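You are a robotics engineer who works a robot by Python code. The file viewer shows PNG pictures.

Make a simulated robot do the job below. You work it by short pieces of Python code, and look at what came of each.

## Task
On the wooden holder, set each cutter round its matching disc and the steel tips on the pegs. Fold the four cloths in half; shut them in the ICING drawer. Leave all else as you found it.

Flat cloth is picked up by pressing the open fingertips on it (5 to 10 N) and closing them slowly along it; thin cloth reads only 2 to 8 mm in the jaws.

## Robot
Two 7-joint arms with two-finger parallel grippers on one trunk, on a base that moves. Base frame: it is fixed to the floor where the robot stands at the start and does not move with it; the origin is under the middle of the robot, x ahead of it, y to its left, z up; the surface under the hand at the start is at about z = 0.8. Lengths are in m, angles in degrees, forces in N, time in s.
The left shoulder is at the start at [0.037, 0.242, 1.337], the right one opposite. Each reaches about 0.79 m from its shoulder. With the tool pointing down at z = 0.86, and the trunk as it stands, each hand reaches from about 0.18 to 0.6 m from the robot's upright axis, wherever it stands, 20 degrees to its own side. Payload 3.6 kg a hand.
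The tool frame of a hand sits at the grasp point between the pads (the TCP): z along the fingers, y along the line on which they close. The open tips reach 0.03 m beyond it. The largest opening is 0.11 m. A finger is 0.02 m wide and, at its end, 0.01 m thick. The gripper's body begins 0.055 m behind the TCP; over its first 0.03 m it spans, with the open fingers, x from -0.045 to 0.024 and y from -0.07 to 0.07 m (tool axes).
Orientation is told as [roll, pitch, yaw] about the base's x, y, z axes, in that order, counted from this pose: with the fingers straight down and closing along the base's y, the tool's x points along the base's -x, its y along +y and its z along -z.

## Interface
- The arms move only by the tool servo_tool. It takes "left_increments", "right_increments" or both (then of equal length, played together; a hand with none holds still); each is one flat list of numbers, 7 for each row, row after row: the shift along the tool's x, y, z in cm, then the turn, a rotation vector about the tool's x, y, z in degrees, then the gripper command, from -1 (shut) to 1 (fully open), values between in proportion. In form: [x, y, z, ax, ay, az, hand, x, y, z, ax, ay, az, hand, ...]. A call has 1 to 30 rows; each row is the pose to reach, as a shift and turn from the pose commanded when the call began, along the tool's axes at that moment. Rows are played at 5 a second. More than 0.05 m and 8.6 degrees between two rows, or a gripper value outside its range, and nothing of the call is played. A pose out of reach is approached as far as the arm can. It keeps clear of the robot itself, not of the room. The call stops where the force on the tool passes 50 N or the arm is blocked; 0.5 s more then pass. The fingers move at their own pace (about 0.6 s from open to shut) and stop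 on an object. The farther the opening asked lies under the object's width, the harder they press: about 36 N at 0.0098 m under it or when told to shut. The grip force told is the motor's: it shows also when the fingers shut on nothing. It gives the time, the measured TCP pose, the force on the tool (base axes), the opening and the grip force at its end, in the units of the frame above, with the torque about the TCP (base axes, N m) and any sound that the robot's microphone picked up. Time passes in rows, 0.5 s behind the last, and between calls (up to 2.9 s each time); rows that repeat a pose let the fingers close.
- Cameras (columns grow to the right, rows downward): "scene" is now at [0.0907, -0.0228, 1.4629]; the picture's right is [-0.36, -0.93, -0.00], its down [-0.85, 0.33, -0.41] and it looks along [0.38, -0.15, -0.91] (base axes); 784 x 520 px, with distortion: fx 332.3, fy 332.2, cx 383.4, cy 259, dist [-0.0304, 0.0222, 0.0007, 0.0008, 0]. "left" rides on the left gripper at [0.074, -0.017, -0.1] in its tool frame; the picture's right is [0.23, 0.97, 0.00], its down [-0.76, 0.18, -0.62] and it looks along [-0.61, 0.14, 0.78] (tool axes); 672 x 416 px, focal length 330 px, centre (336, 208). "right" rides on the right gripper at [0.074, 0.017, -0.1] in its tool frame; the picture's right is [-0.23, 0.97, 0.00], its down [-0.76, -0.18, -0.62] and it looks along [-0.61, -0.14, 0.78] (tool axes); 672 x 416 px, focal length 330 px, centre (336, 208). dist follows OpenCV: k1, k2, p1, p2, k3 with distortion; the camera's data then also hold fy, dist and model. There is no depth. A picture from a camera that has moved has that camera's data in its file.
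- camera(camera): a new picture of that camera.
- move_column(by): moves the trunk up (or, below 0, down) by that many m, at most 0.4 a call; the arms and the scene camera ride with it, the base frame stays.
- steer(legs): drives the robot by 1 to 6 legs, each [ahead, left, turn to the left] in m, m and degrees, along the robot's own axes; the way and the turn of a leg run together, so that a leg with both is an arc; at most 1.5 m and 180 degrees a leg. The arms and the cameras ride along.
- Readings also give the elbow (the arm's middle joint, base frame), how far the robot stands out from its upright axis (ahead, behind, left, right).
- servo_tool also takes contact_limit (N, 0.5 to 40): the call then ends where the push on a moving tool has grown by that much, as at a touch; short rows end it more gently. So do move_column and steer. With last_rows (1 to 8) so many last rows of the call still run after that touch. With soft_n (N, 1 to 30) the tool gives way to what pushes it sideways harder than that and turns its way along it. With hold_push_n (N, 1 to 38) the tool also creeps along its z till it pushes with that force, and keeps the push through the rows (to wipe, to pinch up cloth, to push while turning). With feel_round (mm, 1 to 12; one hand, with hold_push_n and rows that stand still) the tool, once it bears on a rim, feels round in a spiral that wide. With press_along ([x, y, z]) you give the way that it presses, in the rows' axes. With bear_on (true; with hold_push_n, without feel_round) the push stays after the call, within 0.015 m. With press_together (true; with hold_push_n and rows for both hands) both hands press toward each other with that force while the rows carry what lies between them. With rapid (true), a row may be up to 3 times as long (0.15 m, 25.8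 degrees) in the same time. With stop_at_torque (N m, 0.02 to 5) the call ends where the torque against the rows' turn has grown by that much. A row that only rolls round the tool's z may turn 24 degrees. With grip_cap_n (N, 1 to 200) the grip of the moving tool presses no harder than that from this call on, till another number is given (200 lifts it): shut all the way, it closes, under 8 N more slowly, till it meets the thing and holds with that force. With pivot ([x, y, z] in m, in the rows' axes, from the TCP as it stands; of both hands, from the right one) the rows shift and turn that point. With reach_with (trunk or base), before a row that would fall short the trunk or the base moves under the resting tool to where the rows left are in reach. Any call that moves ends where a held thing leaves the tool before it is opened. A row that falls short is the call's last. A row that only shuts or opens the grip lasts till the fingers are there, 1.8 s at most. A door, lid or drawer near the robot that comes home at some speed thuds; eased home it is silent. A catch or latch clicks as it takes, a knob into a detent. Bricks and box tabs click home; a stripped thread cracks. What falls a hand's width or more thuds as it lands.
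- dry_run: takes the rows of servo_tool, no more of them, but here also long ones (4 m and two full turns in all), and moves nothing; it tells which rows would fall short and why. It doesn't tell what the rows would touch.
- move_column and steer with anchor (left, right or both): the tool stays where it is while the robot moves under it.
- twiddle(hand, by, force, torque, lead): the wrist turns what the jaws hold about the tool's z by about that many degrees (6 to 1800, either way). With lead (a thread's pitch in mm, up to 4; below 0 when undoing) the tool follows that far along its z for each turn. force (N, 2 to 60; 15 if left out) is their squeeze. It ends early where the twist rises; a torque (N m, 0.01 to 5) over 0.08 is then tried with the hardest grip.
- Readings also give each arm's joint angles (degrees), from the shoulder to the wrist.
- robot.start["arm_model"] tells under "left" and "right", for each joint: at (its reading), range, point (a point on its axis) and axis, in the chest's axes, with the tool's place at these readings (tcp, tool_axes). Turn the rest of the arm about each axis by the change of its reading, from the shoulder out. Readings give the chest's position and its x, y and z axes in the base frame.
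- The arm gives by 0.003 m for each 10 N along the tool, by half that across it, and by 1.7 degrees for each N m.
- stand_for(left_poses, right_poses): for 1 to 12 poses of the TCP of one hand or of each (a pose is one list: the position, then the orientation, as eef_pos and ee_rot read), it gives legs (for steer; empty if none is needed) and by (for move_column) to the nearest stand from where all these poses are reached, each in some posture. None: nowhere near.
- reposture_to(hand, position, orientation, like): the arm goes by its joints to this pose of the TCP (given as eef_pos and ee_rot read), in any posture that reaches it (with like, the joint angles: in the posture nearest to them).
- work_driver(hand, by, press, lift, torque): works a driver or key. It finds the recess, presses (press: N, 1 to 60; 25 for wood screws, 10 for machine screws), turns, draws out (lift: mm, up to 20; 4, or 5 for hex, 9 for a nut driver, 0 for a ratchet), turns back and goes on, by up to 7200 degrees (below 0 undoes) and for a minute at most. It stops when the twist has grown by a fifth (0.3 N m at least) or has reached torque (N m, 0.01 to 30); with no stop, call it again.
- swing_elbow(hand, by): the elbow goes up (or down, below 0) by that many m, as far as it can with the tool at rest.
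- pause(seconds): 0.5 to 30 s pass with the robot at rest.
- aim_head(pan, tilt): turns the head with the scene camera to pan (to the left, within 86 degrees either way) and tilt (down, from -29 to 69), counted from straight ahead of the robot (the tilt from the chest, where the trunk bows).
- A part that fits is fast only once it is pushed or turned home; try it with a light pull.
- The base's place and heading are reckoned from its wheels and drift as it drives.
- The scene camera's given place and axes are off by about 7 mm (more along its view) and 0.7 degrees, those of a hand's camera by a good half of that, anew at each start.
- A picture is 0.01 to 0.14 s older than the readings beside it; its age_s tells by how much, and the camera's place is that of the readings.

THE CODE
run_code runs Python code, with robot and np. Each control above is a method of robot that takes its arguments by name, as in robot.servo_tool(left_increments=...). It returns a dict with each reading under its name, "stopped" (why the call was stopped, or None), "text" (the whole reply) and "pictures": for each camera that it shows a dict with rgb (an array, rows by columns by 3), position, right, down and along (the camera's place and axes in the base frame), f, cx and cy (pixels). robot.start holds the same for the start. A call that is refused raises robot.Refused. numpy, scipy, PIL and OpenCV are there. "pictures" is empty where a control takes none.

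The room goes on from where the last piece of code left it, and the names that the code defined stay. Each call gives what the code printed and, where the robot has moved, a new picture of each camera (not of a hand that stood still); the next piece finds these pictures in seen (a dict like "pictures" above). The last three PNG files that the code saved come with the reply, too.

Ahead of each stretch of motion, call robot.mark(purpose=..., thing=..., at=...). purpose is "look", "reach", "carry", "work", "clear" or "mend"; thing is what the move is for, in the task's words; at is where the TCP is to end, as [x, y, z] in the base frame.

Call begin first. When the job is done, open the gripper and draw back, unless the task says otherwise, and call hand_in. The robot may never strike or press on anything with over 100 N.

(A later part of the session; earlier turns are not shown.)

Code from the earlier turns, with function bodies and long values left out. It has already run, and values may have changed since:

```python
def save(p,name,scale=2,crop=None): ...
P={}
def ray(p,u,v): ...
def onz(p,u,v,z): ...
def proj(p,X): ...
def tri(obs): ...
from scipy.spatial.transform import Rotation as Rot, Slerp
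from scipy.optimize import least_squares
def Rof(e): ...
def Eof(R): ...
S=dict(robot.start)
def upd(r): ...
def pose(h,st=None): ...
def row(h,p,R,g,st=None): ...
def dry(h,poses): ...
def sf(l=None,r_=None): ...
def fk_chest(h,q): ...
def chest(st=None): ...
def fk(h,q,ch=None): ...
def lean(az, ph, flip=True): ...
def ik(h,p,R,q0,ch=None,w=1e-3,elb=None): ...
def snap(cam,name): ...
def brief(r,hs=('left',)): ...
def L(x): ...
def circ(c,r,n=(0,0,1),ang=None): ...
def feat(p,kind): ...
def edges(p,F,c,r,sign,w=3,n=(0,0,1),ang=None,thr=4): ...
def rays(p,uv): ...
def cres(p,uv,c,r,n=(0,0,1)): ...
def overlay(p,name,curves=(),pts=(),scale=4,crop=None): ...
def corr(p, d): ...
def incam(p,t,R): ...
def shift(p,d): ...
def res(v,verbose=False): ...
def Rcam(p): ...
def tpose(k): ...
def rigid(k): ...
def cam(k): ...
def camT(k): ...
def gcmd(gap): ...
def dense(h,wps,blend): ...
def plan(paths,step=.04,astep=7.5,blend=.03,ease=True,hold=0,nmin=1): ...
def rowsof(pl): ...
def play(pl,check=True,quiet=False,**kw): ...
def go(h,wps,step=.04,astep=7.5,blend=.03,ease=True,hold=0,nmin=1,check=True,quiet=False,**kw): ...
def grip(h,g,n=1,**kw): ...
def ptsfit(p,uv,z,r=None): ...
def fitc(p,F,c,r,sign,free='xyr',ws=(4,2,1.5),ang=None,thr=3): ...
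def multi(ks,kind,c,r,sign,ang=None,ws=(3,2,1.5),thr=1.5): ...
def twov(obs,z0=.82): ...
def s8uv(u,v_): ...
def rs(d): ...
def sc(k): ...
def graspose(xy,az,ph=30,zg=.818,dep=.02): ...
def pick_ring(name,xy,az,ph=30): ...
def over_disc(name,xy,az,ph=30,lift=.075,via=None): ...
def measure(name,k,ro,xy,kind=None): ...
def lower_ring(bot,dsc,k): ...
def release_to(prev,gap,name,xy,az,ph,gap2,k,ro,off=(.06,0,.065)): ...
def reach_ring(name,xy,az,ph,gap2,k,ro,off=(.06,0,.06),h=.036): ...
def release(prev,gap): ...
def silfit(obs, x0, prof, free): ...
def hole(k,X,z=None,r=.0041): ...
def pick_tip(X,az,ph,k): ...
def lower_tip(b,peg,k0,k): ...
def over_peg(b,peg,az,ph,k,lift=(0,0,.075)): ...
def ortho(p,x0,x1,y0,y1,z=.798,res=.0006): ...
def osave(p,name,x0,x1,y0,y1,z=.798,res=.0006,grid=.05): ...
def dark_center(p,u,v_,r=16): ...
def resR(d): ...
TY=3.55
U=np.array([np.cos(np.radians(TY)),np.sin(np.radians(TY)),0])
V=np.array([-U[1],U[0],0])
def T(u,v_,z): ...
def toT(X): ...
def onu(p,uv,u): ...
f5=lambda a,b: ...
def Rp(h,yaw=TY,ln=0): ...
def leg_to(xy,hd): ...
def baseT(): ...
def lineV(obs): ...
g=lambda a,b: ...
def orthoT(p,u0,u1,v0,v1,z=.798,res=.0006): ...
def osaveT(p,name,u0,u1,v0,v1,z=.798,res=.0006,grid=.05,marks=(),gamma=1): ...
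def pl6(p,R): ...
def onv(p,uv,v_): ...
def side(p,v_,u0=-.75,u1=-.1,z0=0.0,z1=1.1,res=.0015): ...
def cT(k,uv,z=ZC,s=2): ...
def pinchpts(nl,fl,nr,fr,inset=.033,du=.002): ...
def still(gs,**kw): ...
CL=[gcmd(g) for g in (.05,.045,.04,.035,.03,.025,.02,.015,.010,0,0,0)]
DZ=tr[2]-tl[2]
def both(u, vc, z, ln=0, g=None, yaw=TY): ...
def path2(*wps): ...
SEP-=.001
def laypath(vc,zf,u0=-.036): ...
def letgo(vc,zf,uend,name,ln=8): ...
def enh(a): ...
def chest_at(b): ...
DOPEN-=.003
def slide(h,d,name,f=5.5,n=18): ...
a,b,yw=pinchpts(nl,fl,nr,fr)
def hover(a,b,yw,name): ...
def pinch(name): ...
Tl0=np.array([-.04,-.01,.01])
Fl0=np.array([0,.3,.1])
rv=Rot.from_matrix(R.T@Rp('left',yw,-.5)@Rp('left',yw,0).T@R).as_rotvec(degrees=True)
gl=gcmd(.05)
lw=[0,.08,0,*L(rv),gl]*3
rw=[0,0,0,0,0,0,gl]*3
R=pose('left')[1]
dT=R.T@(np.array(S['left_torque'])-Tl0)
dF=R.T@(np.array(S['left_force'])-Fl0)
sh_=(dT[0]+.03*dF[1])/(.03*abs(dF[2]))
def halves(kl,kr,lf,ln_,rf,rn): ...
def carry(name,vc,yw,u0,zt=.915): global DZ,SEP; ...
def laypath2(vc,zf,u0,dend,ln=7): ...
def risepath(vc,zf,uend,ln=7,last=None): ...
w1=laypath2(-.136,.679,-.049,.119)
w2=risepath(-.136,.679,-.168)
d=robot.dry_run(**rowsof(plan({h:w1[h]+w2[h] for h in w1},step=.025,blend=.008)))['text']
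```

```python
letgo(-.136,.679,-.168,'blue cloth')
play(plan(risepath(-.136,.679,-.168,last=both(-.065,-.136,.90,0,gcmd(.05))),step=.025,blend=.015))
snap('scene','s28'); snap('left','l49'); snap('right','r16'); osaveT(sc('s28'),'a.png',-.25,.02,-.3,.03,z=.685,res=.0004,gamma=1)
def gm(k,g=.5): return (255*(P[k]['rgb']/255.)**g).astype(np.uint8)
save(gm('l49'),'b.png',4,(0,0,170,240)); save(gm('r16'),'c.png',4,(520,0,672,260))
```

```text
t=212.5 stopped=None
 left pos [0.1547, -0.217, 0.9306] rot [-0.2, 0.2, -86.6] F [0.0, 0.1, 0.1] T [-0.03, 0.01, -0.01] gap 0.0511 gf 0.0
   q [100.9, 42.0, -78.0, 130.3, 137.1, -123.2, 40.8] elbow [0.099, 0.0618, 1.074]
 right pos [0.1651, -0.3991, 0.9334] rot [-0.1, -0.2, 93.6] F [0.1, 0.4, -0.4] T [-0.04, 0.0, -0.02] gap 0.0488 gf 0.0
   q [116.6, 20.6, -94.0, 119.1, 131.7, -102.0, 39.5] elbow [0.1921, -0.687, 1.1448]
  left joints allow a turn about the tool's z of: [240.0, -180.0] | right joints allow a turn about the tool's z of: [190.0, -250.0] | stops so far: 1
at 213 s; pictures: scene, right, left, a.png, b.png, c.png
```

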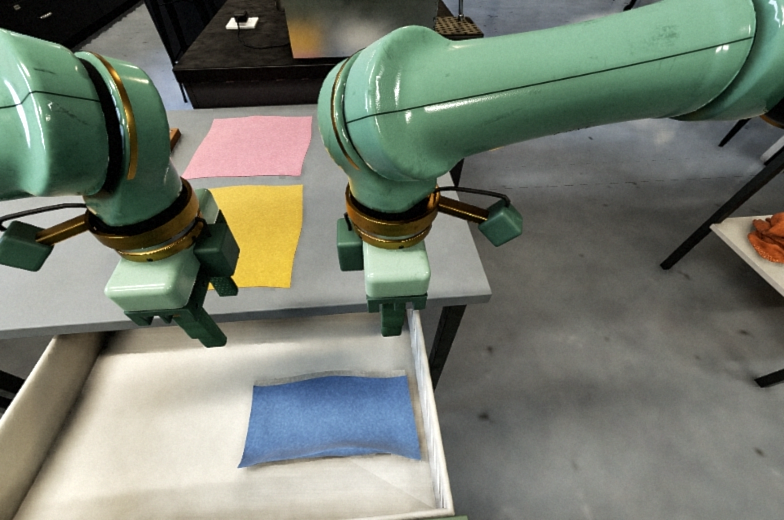

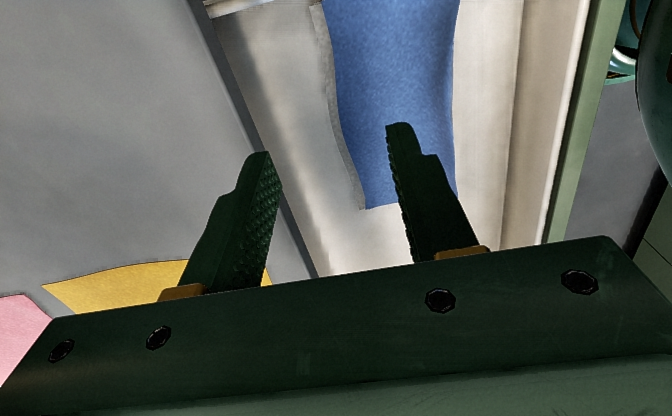

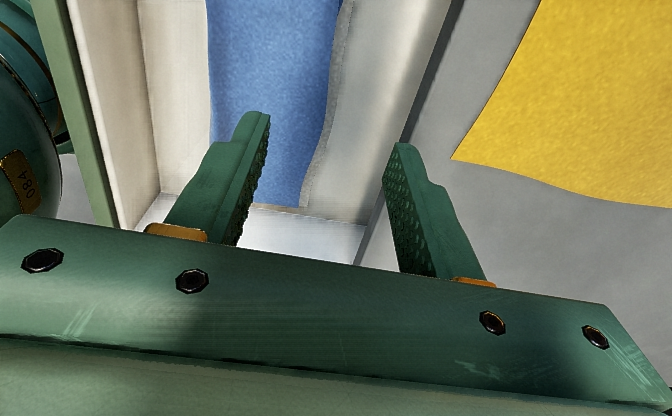

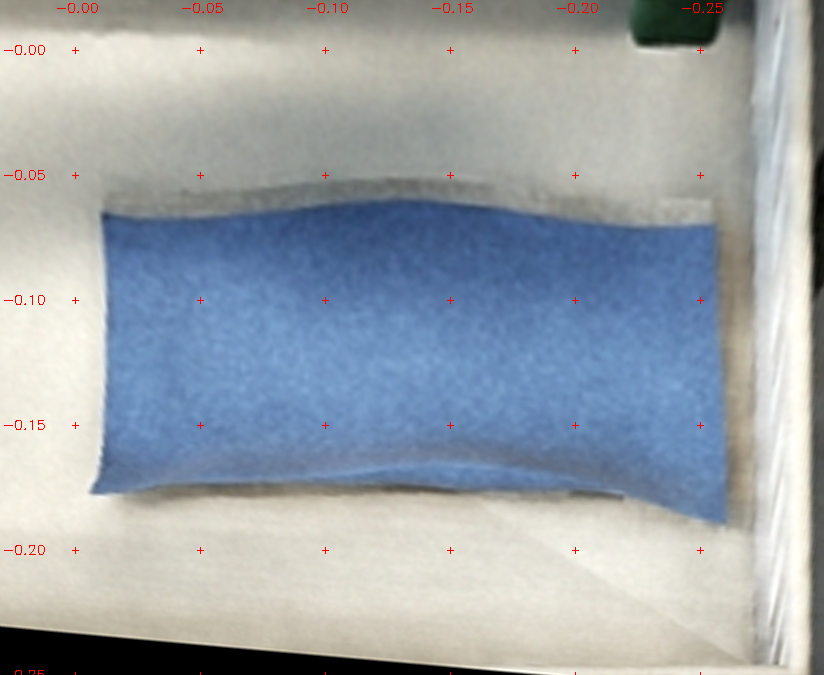

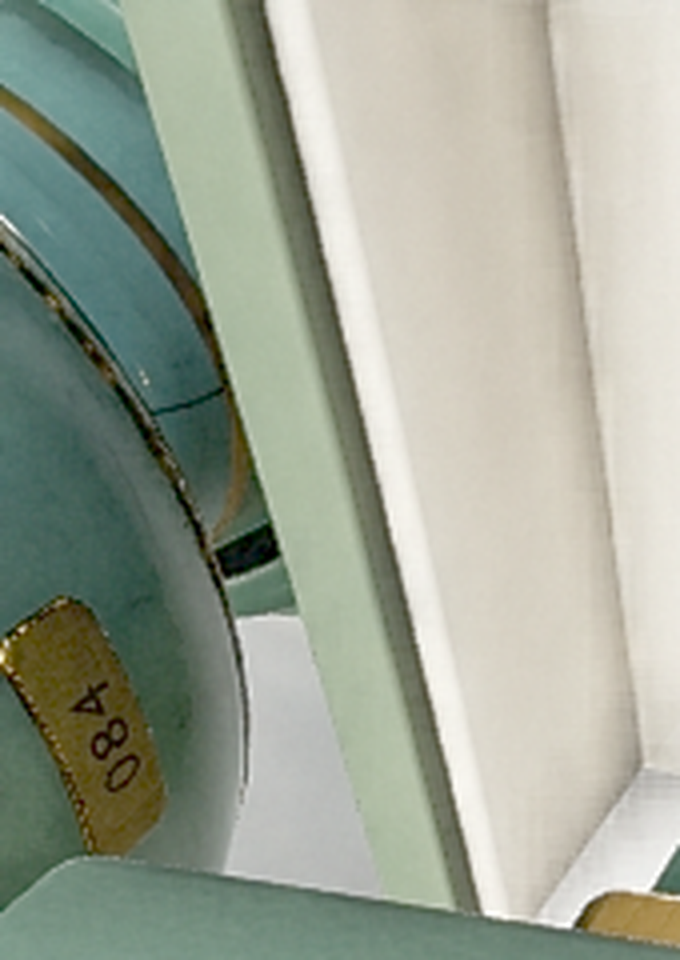

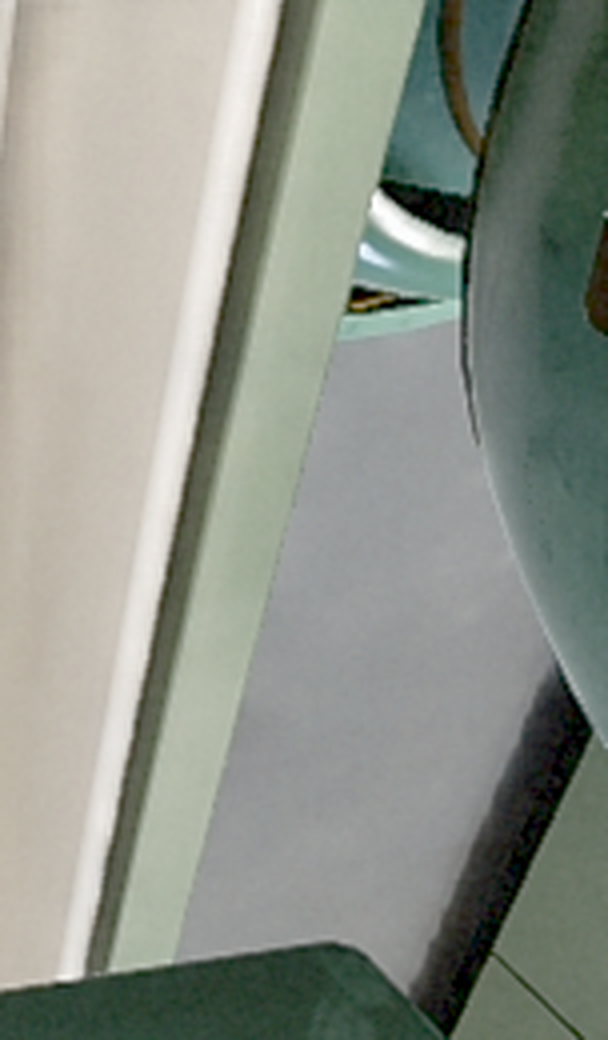

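```python
c_,C_=chest(); hip=c_-.36*C_[:,2]; print('hip',toT(hip))
obsr=[(cam('l49'),np.array([(0,225),(100,365),(170,470),(225,590),(243,700),(245,790)])/4),(cam('r16'),np.array([(528,0),(487,140),(468,250),(465,350),(478,440)])/4+[520,0])]
def fr_(x):
    h,a_,b_=x; out=[]
    for p,uv in obsr:
        d=rays(p,uv)@C_; o=(p['position']-hip)@C_; X=o+d*((h-o[2])/d[:,2])[:,None]; out.append((np.hypot(X[:,0]/a_,X[:,1]/b_)-1)*a_*1000)
    return np.concatenate(out)
for h0 in (.05,.1,.15):
    s=least_squares(fr_,[h0,.15,.17],x_scale=.01); print(s.x,s.fun.round(1))
h,a_,b_=s.x; print('rim front now',toT(hip+C_@[a_,0,h]))
print('plate centre',onv(cam('l49'),(105/4,740/4),toT(hip)[1]),'column seam',onv(cam('l49'),(155/4,413/4),toT(hip)[1]),onv(cam('l49'),(222/4,392/4),toT(hip)[1]))
for b in (.25,.28,.30,.32):
    c2,C2=chest_at(b); c0_,C0_=chest_at(.25); dh=(c2-.36*C2[:,2])-(c0_-.36*C0_[:,2]); print(b,toT(hip+dh+C2@[a_,0,h]))
print('handle u',.006+.0077-DOPEN-.005,'panel u',.006+.043-DOPEN)
print('blue crease',[cT('r16',uv,z,1) for z in(.685,.70) for uv in [(460,2),(452,70),(458,198)]],[cT('l49',uv,z,1) for z in(.685,.70) for uv in [(206,2),(210,80),(211,140)]])
```

```text
hip [-0.4616 -0.1926  0.7397]
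[0.0272 0.1442 0.166 ] [ 1.  -1.5 -0.9 -0.4 -1.4  0.1  2.   0.9  0.4 -0.  -0.3]
[0.0272 0.1442 0.166 ] [ 1.  -1.5 -0.9 -0.4 -1.4  0.1  2.   0.9  0.4 -0.  -0.3]
[0.0272 0.1442 0.166 ] [ 1.  -1.5 -0.9 -0.4 -1.4  0.1  2.   0.9  0.4 -0.  -0.3]
rim front now [-0.3152 -0.1924  0.73  ]
plate centre [-0.301  -0.1926  0.792 ] column seam [-0.3838 -0.1926  0.6499] [-0.3787 -0.1926  0.6293]
0.25 [-0.3152 -0.1922  0.7304]
0.28 [-0.3156 -0.1922  0.6988]
0.3 [-0.316  -0.1922  0.678 ]
0.32 [-0.3166 -0.1922  0.6574]
handle u -0.30843150835493943 panel u -0.26813150835493943
blue crease [array([-0.1828, -0.2333]), array([-0.1753, -0.1757]), array([-0.1813, -0.0107]), array([-0.1785, -0.2361]), array([-0.1713, -0.181 ]), array([-0.177 , -0.0232])] [array([-0.1819, -0.0399]), array([-0.1789, -0.108 ]), array([-0.1783, -0.1755]), array([-0.1773, -0.0373]), array([-0.1745, -0.1023]), array([-0.1738, -0.1669])]
at 213 s; pictures: none, as the robot has not moved
```

```python
def hipT():
    c_,C_=chest(); return toT(c_-.36*C_[:,2])
robot.mark(purpose='reach',thing='yellow cloth',at=L(T(.17,.135,.83)))
hp=hipT(); hd=np.degrees(np.arctan2(S['chest axes'][0][1],S['chest axes'][0][0])); print(hp,hd)
r=brief(robot.steer(legs=[[-0.485-hp[0],0.09-hp[1],TY-hd]]),()); print(hipT())
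play(plan({'left':[(T(.13,.14,.90),Rp('left',TY))],'right':[(T(.13,-.065,.90),Rp('right',TY))]}))
snap('left','l50'); snap('right','r17'); snap('scene','s29'); save(P['l50'],'a.png',2); save(P['r17'],'b.png',2)
```

```text
[-0.4616 -0.1926  0.7397] 3.647950370544483
t=215.0 stopped=None
  stops so far: 1
[-0.4823  0.0838  0.7398]
t=217.0 stopped=None
 left pos [0.338, -0.0212, 0.8998] rot [-0.2, -0.1, -86.4] F [-0.2, 0.2, 0.0] T [-0.04, -0.03, 0.0] gap 0.0511 gf 0.0
   q [95.1, 9.6, -71.7, 65.5, 119.3, -126.3, 7.7] elbow [0.132, 0.1768, 1.042]
 right pos [0.3505, -0.2255, 0.8994] rot [0.1, -0.1, 93.4] F [0.0, 0.7, -0.4] T [-0.08, -0.01, -0.02] gap 0.0488 gf 0.1
   q [104.8, 25.3, -89.5, 74.9, 126.1, -110.5, -4.6] elbow [0.1531, -0.438, 1.086]
  left joints allow a turn about the tool's z of: [190.0, -200.0] | right joints allow a turn about the tool's z of: [210.0, -190.0] | stops so far: 1
at 217 s; pictures: scene, right, left, a.png, b.png
```

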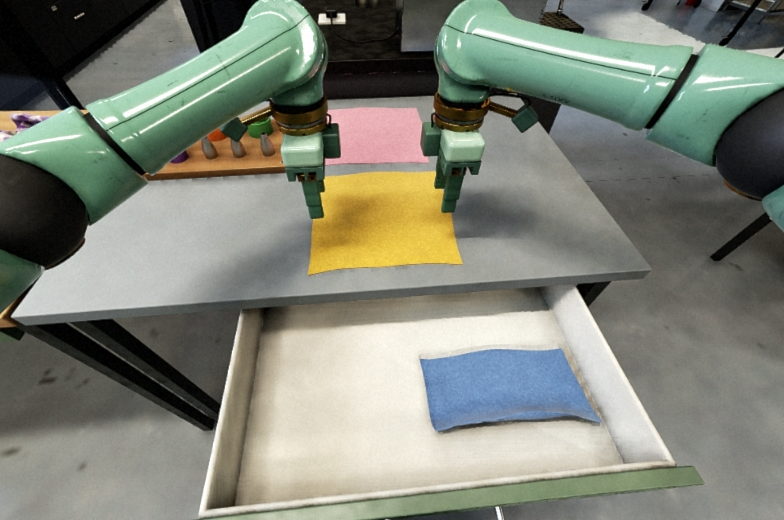

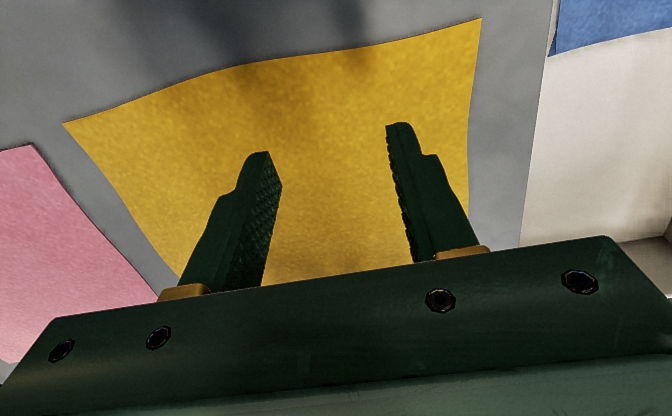

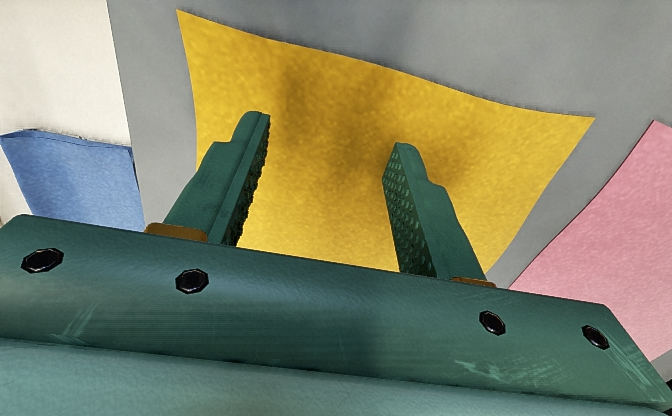

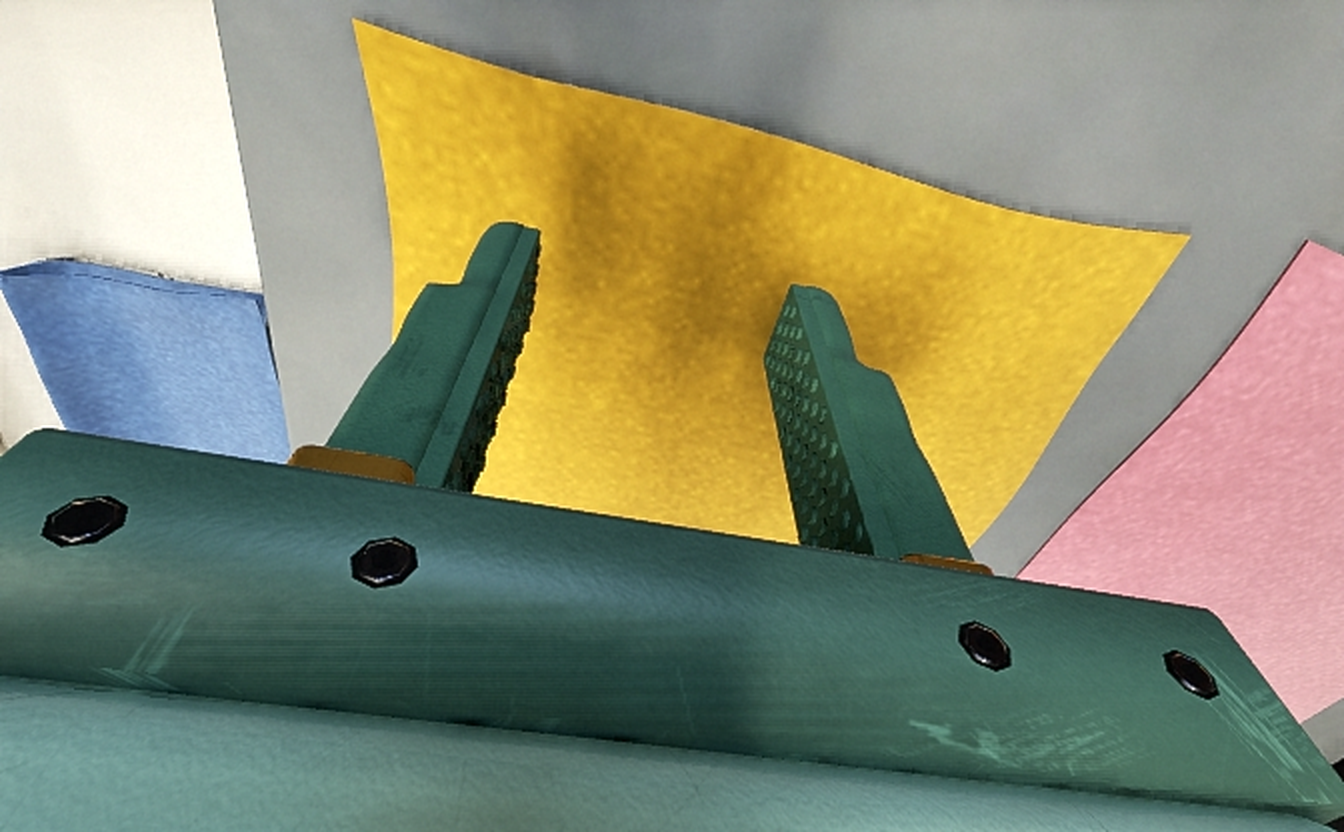

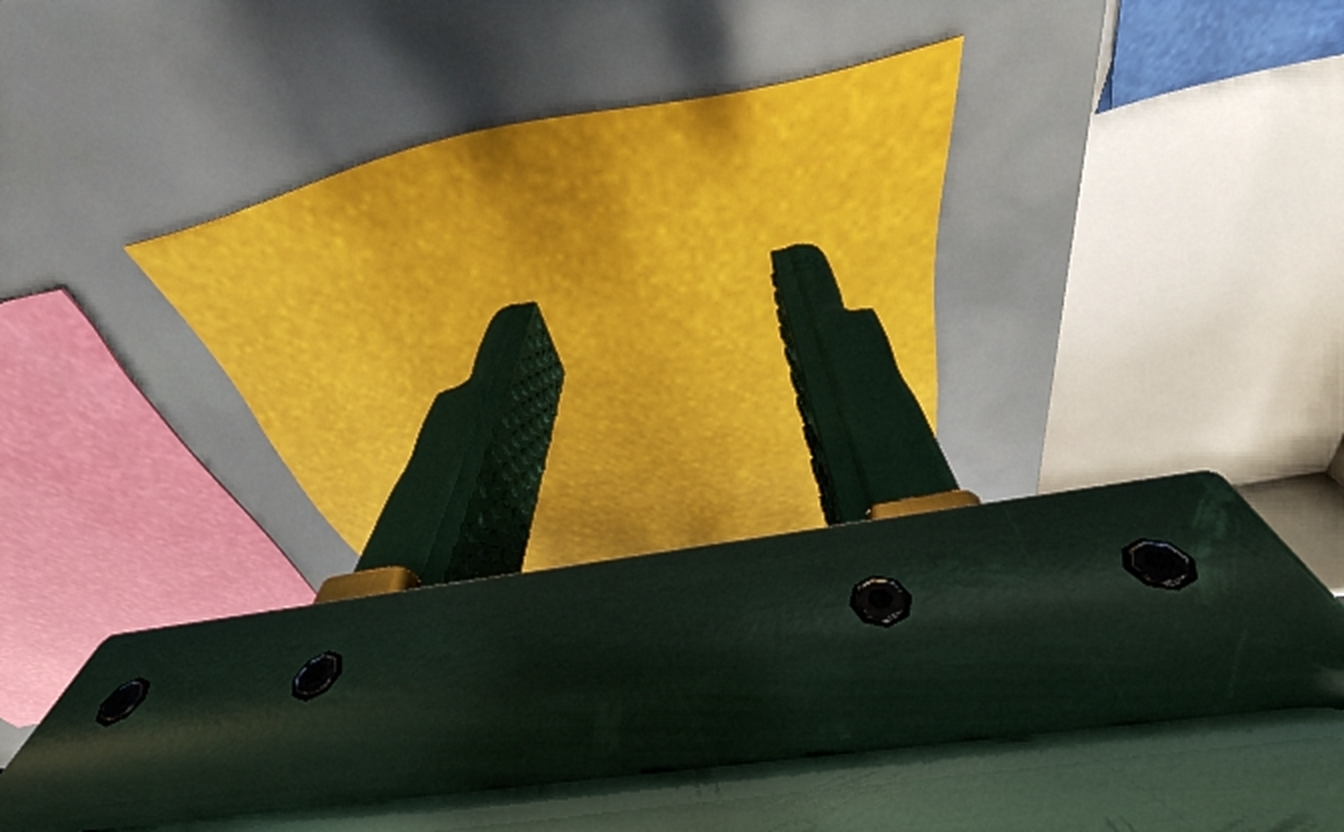

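```python
import inspect
nl=cT('l50',(352,17)); fl=cT('l50',(1191,236))
print(nl,fl)
save(P['l50'],'a.png',2); save(P['r17'],'b.png',2); save(P['s29'],'c.png',2)
```

```text
[0.0428 0.1628] [0.2917 0.1608]
(k, uv, z=0.7995, s=2)
at 217 s; pictures: a.png, b.png, c.png
```

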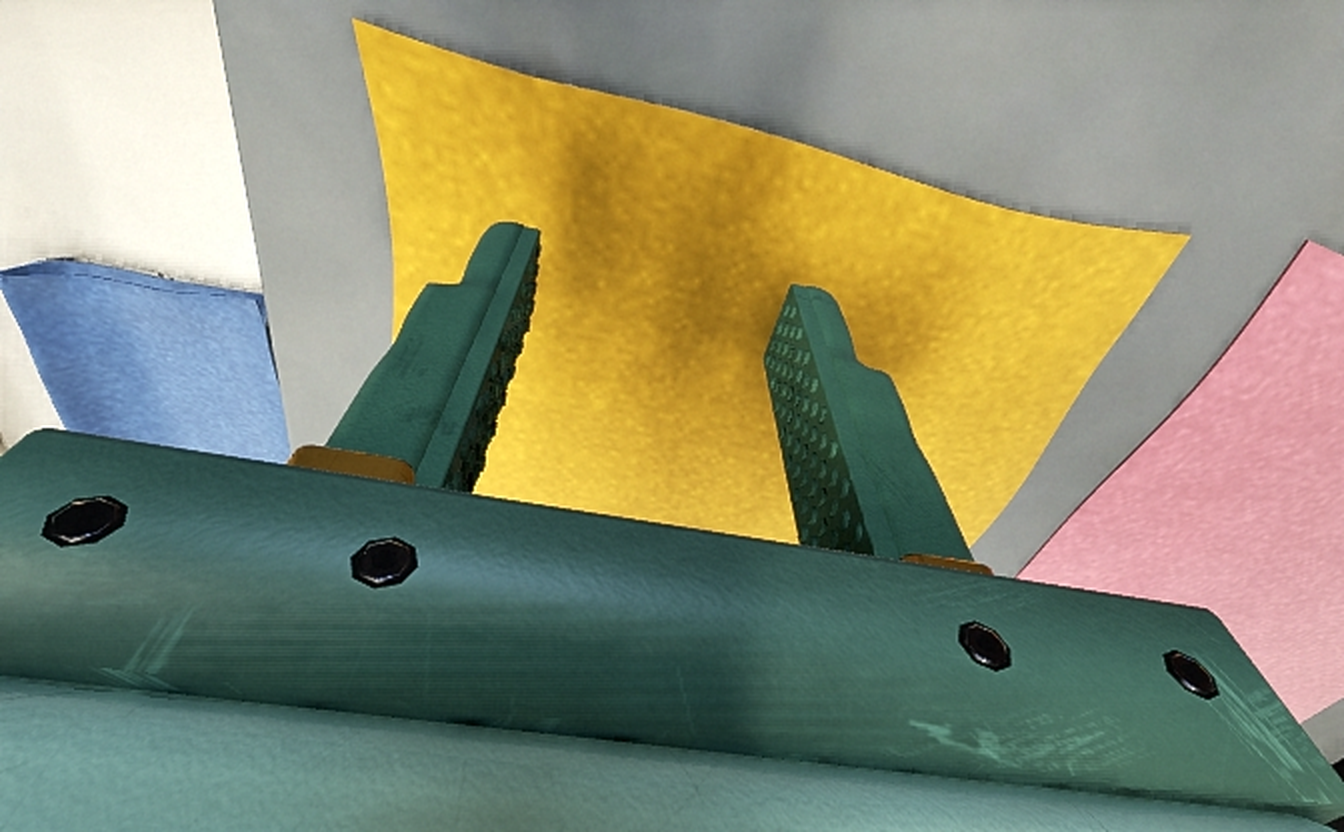

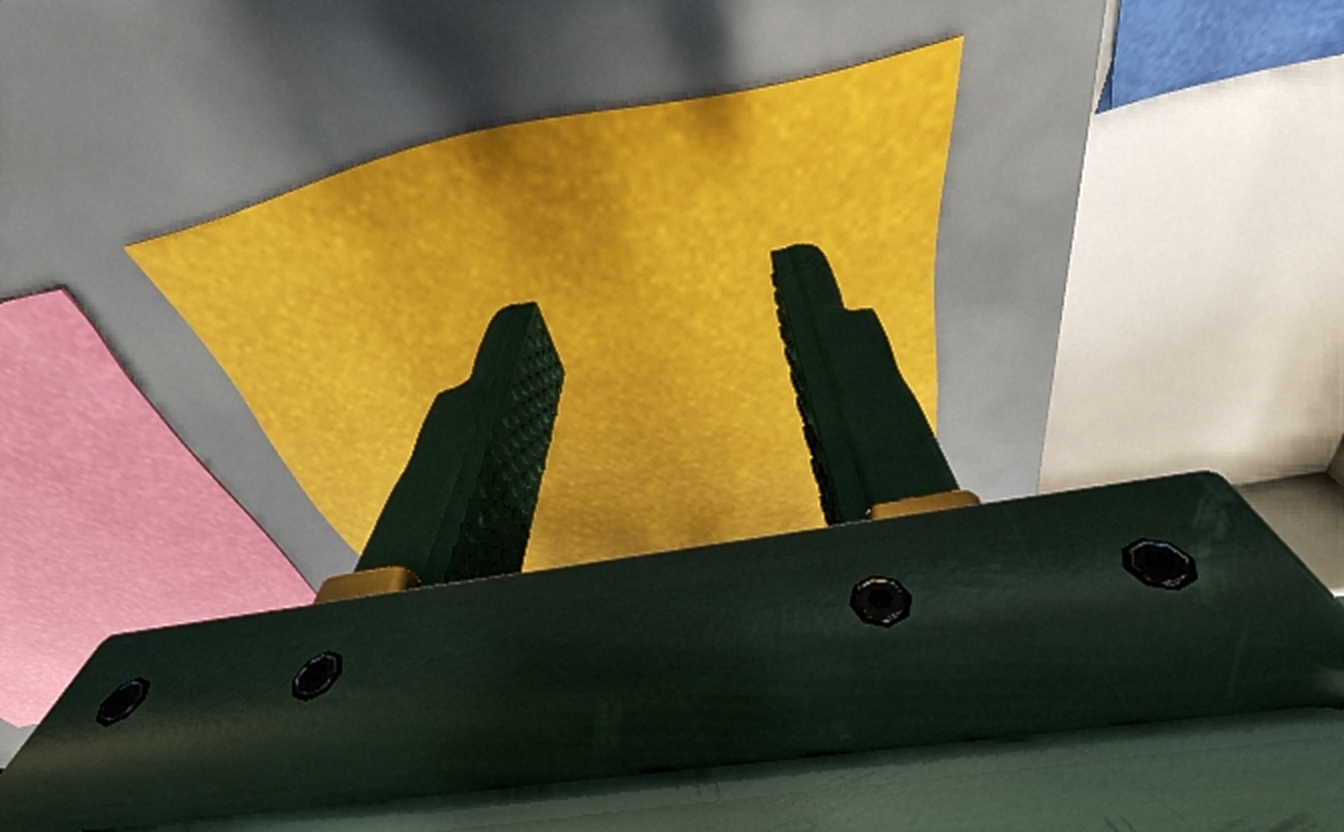

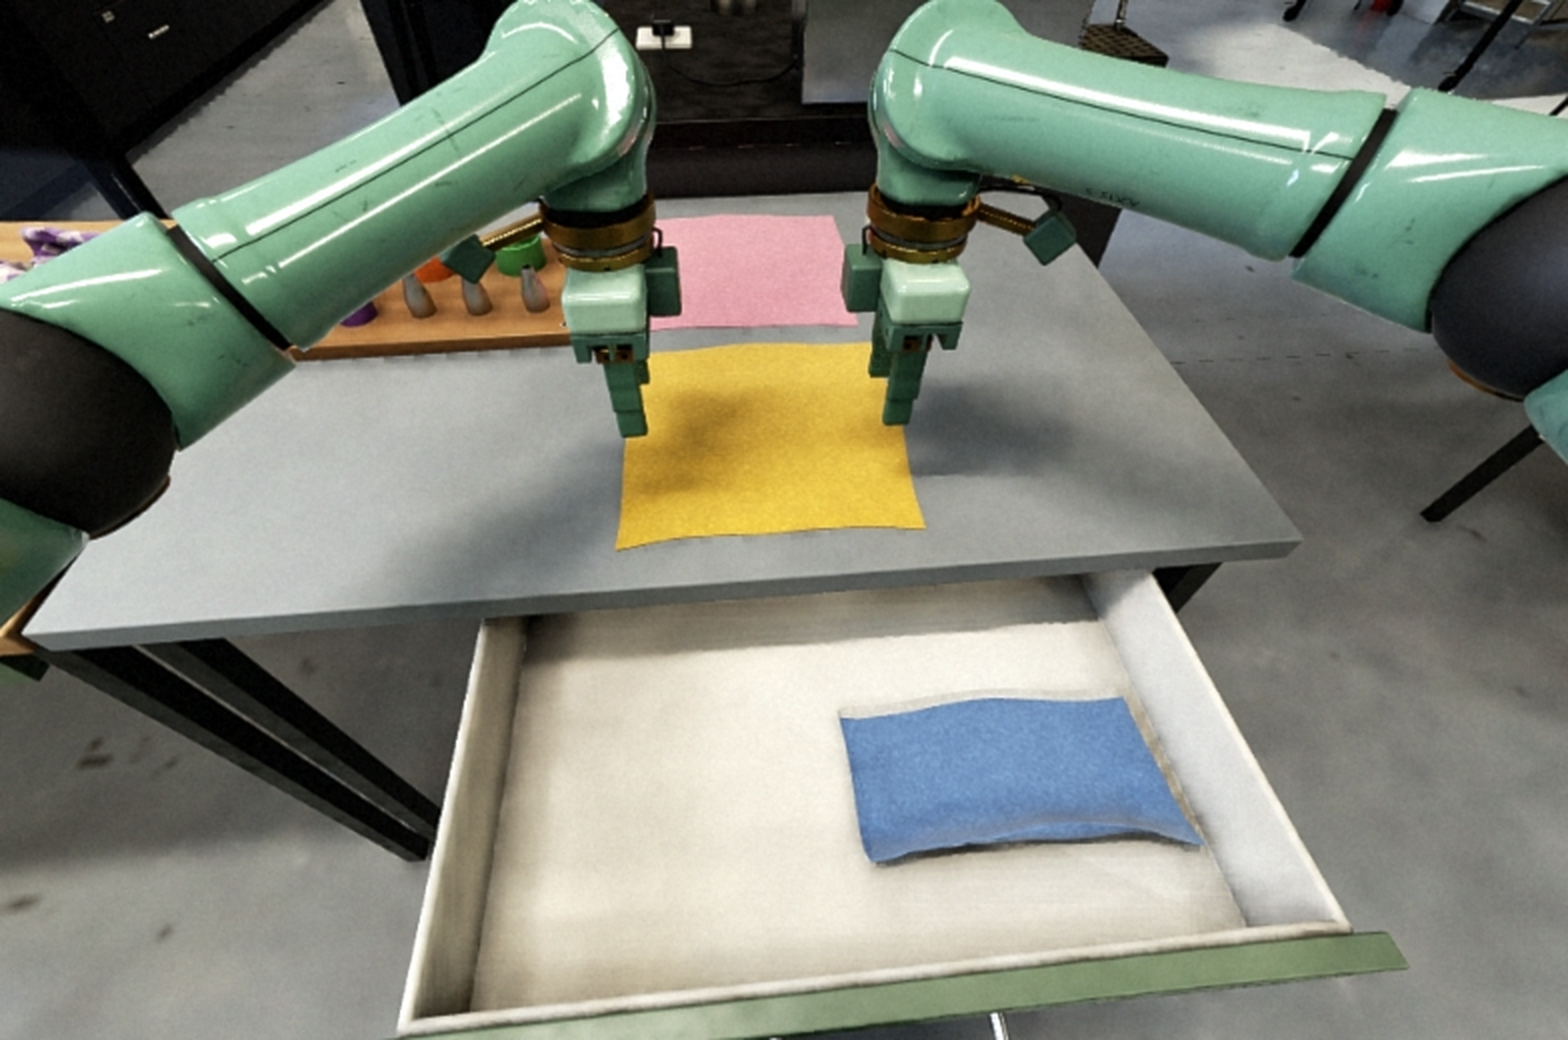

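```python
nl=cT('l50',(352,17)); fl=cT('l50',(1191,236)); nr=cT('r17',(964,35),.8025); fr=cT('r17',(124,246),.8025)
print(nl,fl,nr,fr)
print('edge',cT('l50',(240,160),.798),cT('r17',(1080,190),.801))
a,b,yw=pinchpts(nl,fl,nr,fr); print(a,b,yw)
print('scene yellow nl,nr',cT('s29',(616,549)),cT('s29',(926,528)))
print('table edge scene',cT('s29',(24,634),.798),cT('s29',(1301,540),.798))
for n,uv,z in [('wallL far',(484,622),.751),('wallL near',(404,1025),.751),('wallR far',(1150,575),.751),('wallR near',(1343,922),.751),('blue fl',(840,719),.681),('blue nl',(872,864),.681),('blue nr',(1200,846),.681),('blue fr',(1124,698),.681),('white fl',(838,711),.677),('floor L near',(470,1008),.673),('floor L far',(528,622),.673)]:
    print(n,cT('s29',uv,z))
print('blue in l50',cT('l50',(262,294),.681),cT('l50',(0,272),.681),'r17',cT('r17',(1097,112),.684))
print(CL)
```

```text
[0.0428 0.1628] [0.2917 0.1608] [ 0.0451 -0.0903] [ 0.294  -0.0899]
edge [0.0079 0.1175] [ 0.0096 -0.0407]
[0.1695 0.1288] [ 0.1712 -0.0571] 4.079932228528735
scene yellow nl,nr [ 0.1997 -0.0204] [ 0.1997 -0.1334]
table edge scene [0.1826 0.1709] [ 0.1834 -0.271 ]
wallL far [0.204  0.0425]
wallL near [0.0705 0.0411]
wallR far [ 0.203 -0.244]
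wallR near [ 0.0714 -0.2431]
blue fl [ 0.179  -0.1087]
blue nl [ 0.1144 -0.112 ]
blue nr [ 0.1087 -0.2543]
blue fr [ 0.1771 -0.2509]
white fl [ 0.1849 -0.1089]
floor L near [0.0796 0.0506]
floor L far [0.252  0.0521]
blue in l50 [-0.0578 -0.0056] [-0.1888 -0.0233] r17 [-0.0543 -0.0183]
[-0.09090909090909083, -0.18181818181818188, -0.2727272727272727, -0.36363636363636354, -0.4545454545454546, -0.5454545454545454, -0.6363636363636364, -0.7272727272727273, -0.8181818181818181, -1.0, -1.0, -1.0]
at 217 s; pictures: none, as the robot has not moved
```

```python
def sT(k,uv,z,s=2): return toT(onz(sc(k),uv[0]/s,uv[1]/s,z))[:2]
print('scene yellow nl,nr',sT('s29',(616,549),.7995),sT('s29',(926,528),.7995))
print('table edge scene',sT('s29',(24,634),.798),sT('s29',(1301,540),.798))
for n,uv,z in [('wallL far',(484,622),.751),('wallL near',(404,1025),.751),('wallR far',(1150,575),.751),('wallR near',(1343,922),.751),('blue fl',(840,719),.681),('blue nl',(872,864),.681),('blue nr',(1200,846),.681),('blue fr',(1124,698),.681),('white fl',(838,711),.677),('floor L near',(470,1008),.673),('floor L far',(528,622),.673)]:
    print(n,sT('s29',uv,z))
```

```text
scene yellow nl,nr [0.0421 0.1641] [ 0.0405 -0.0851]
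table edge scene [0.0057 0.5868] [ 0.0018 -0.3852]
wallL far [0.0145 0.2781]
wallL near [-0.2478  0.277 ]
wallR far [ 0.0093 -0.2832]
wallR near [-0.2478 -0.2821]
blue fl [-0.0642 -0.0078]
blue nl [-0.1768 -0.0135]
blue nr [-0.1878 -0.2613]
blue fr [-0.0688 -0.2552]
white fl [-0.0554 -0.0079]
floor L near [-0.2371  0.2692]
floor L far [0.0601 0.2702]
at 217 s; pictures: none, as the robot has not moved
```

```python
a=a+np.array([0,0.]); b=b+np.array([0,0.])
hover(a,b,yw,'yellow cloth')
ok=pinch('yellow cloth'); print(ok)
```

```text
t=218.5 stopped=None
 left pos [0.3782, -0.0285, 0.8353] rot [0.3, 0.1, -86.1] F [0.0, 0.2, -0.3] T [-0.03, 0.01, 0.0] gap 0.0511 gf 0.1
   q [90.6, -0.1, -69.4, 43.9, 103.2, -114.5, -11.1] elbow [0.1311, 0.124, 1.0191]
 right pos [0.3916, -0.2143, 0.8381] rot [0.0, 0.0, 94.4] F [0.3, 0.6, -0.3] T [-0.07, 0.03, 0.0] gap 0.0488 gf 0.0
   q [97.5, 16.3, -87.4, 56.1, 117.1, -104.9, -18.0] elbow [0.1622, -0.3901, 1.048]
  left joints allow a turn about the tool's z of: [160.0, -190.0] | right joints allow a turn about the tool's z of: [210.0, -160.0] | stops so far: 1
t=220.3 stopped=None
 left pos [0.3771, -0.0289, 0.8298] rot [0.1, 0.3, -86.2] F [-0.7, 1.3, 7.5] T [0.03, 0.05, -0.02] gap 0.0483 gf 2.4
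   q [90.2, -0.7, -69.4, 42.4, 102.4, -113.8, -12.2] elbow [0.13, 0.12, 1.017]
 right pos [0.391, -0.2141, 0.8325] rot [-0.1, 0.1, 94.4] F [1.0, -0.9, 7.5] T [-0.16, 0.1, 0.01] gap 0.0488 gf 0.0
   q [96.8, 16.0, -87.4, 55.5, 116.3, -104.3, -18.6] elbow [0.1612, -0.389, 1.0438]
  left joints allow a turn about the tool's z of: [160.0, -190.0] | right joints allow a turn about the tool's z of: [210.0, -160.0] | stops so far: 1
left dF [ 1.1848 -0.612  -7.795 ] tip torque 0.017 share 0.07
right dF [ 1.5629 -0.5965 -7.7963] tip torque -0.095 share -0.4
t=229.3 stopped=None
 left pos [0.377, -0.029, 0.8298] rot [0.3, 0.0, -85.9] F [-0.8, -0.4, 6.9] T [-0.01, 0.04, 0.01] gap 0.0027 gf 5.4
   q [90.0, -0.3, -69.3, 43.3, 102.3, -113.6, -11.7] elbow [0.13, 0.1232, 1.0159]
 right pos [0.3904, -0.2136, 0.8324] rot [-0.1, 0.0, 94.3] F [0.5, 1.2, 6.5] T [-0.06, 0.05, -0.01] gap 0.0023 gf 31.2
   q [96.7, 16.1, -87.1, 55.9, 116.2, -104.4, -18.2] elbow [0.1612, -0.389, 1.0438]
  left joints allow a turn about the tool's z of: [160.0, -190.0] | right joints allow a turn about the tool's z of: [210.0, -160.0] | stops so far: 1
True
at 229 s; pictures: scene, right, left
```

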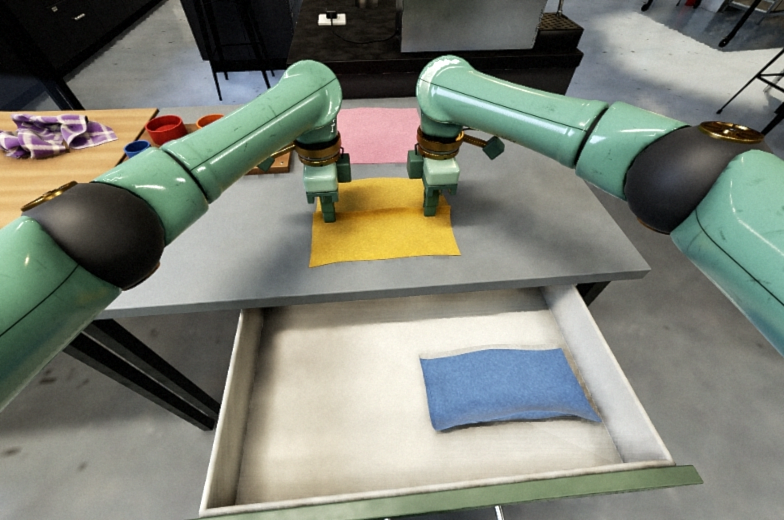

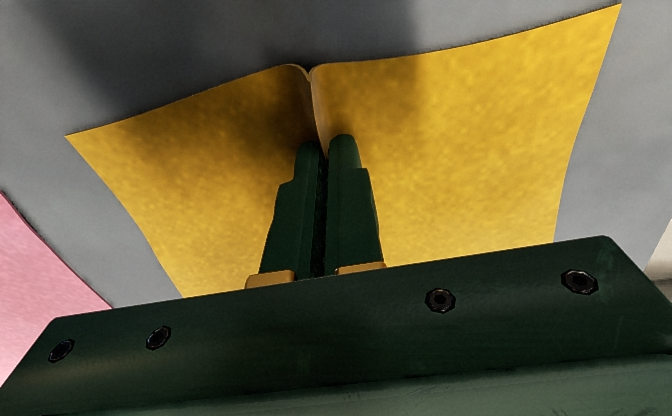

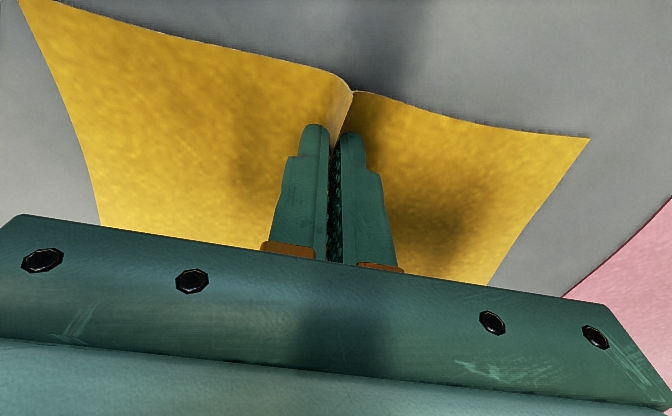

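```python
snap('left','l51'); snap('right','r18')
print({k:S[k] for k in S if 'grip' in k or 'open' in k})
halves('l51','r18',(589,138),(19,-2),(65,135),(622,3))
```

```text
{'left_gripper_force': 5.4, 'right_gripper_force': 31.2}
left far/near 0.10407076501276442 -0.10872590896444773 right far/near 0.10360145141185918 -0.10501287567394388
at 229 s; pictures: none, as the robot has not moved
```

```python
vc=.133
r=carry('yellow cloth',vc,yw,-.04)
snap('scene','s30'); snap('left','l52'); snap('right','r19'); save(P['s30'],'a.png',2)
```

```text
0.18388570987518188 0.0026000000000000467
t=233.4 stopped=None
 left pos [0.1637, 0.0549, 0.942] rot [-0.2, 0.0, -86.3] F [-0.1, -1.0, -0.2] T [-0.03, -0.03, 0.0] gap 0.0027 gf 4.5
   q [100.7, 39.2, -76.1, 119.8, 138.3, -126.7, 35.8] elbow [0.0729, 0.324, 1.0741]
 right pos [0.1749, -0.1296, 0.9433] rot [0.1, 0.0, 93.3] F [0.2, 1.5, -0.3] T [-0.03, 0.03, 0.01] gap 0.0023 gf 31.4
   q [115.3, 21.4, -92.5, 109.9, 134.0, -106.6, 32.1] elbow [0.154, -0.4181, 1.1387]
  left joints allow a turn about the tool's z of: [230.0, -190.0] | right joints allow a turn about the tool's z of: [190.0, -240.0] | stops so far: 1
at 234 s; pictures: scene, right, left, a.png
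```

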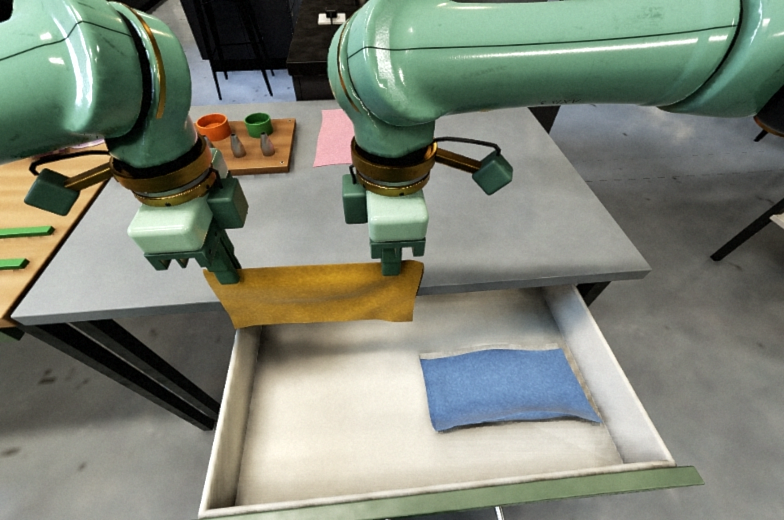

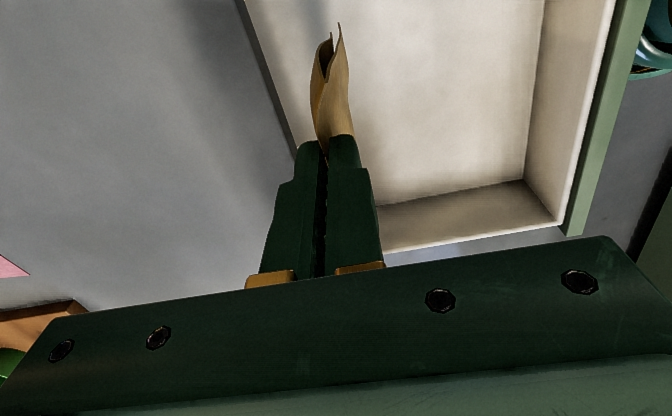

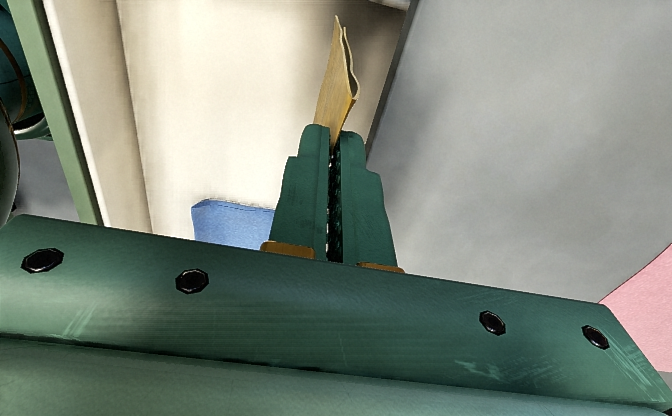

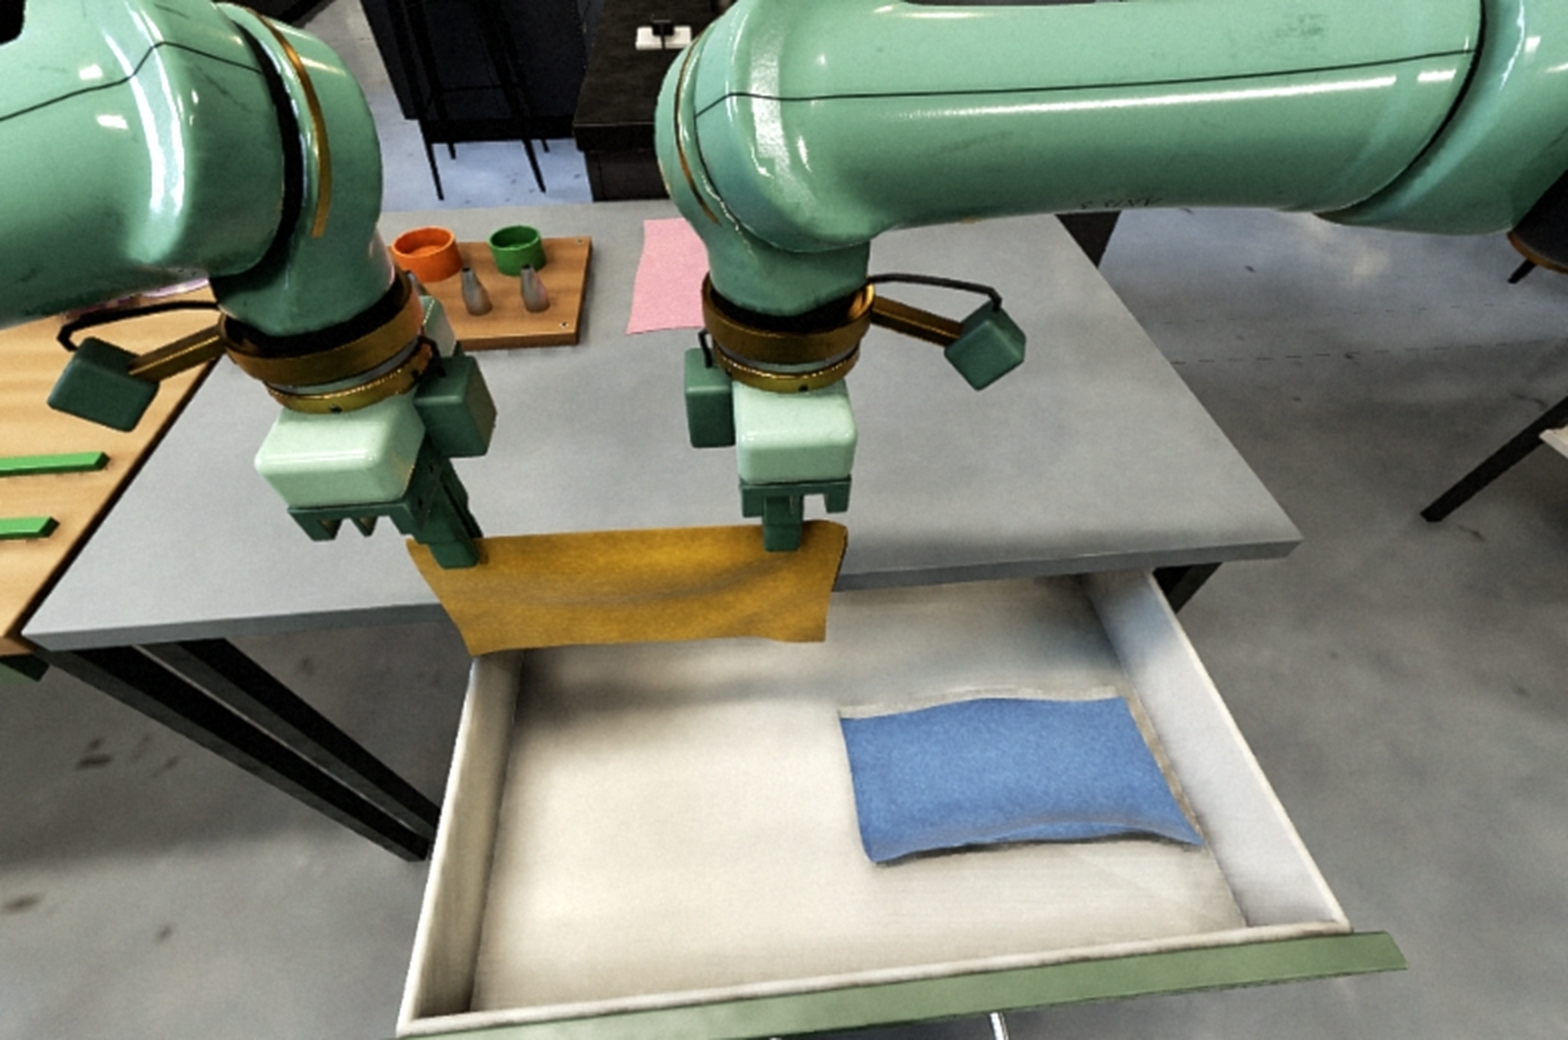

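```python
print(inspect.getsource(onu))
c=sc('s30')
for uv in [(470,655),(826,641),(408,540),(846,527)]:
    print(toT(onu(c,uv[0]/2,uv[1]/2,-.04)) if True else '')
print('tri left corner', toT(tri([(c,470/2,655/2),(cam('l52'),336,16)])) if False else '')
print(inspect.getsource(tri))
lay=plan(laypath(vc,.670),step=.016,blend=.012)
print(len(lay['left']))
print(robot.dry_run(**rowsof(lay))['text'])
```

```text
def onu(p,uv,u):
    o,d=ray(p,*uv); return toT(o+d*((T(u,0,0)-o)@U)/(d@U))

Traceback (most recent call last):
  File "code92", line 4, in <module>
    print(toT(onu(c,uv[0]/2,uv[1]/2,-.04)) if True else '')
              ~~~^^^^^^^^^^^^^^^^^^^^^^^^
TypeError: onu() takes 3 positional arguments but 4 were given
at 234 s; pictures: none, as the robot has not moved
```

```python
for uv in [(470,655),(826,641),(408,540),(846,527)]:
    print(onu(c,(uv[0]/2,uv[1]/2),-.04))
lay=plan(laypath(vc,.670),step=.016,blend=.012)
print(len(lay['left']))
print(robot.dry_run(**rowsof(lay))['text'])
```

```text
[-0.04    0.2641  0.7951]
[-0.04    0.0069  0.7735]
[-0.04    0.2531  0.9279]
[-0.04    0.0044  0.911 ]
20
every row is in reach
at 234 s; pictures: scene
```

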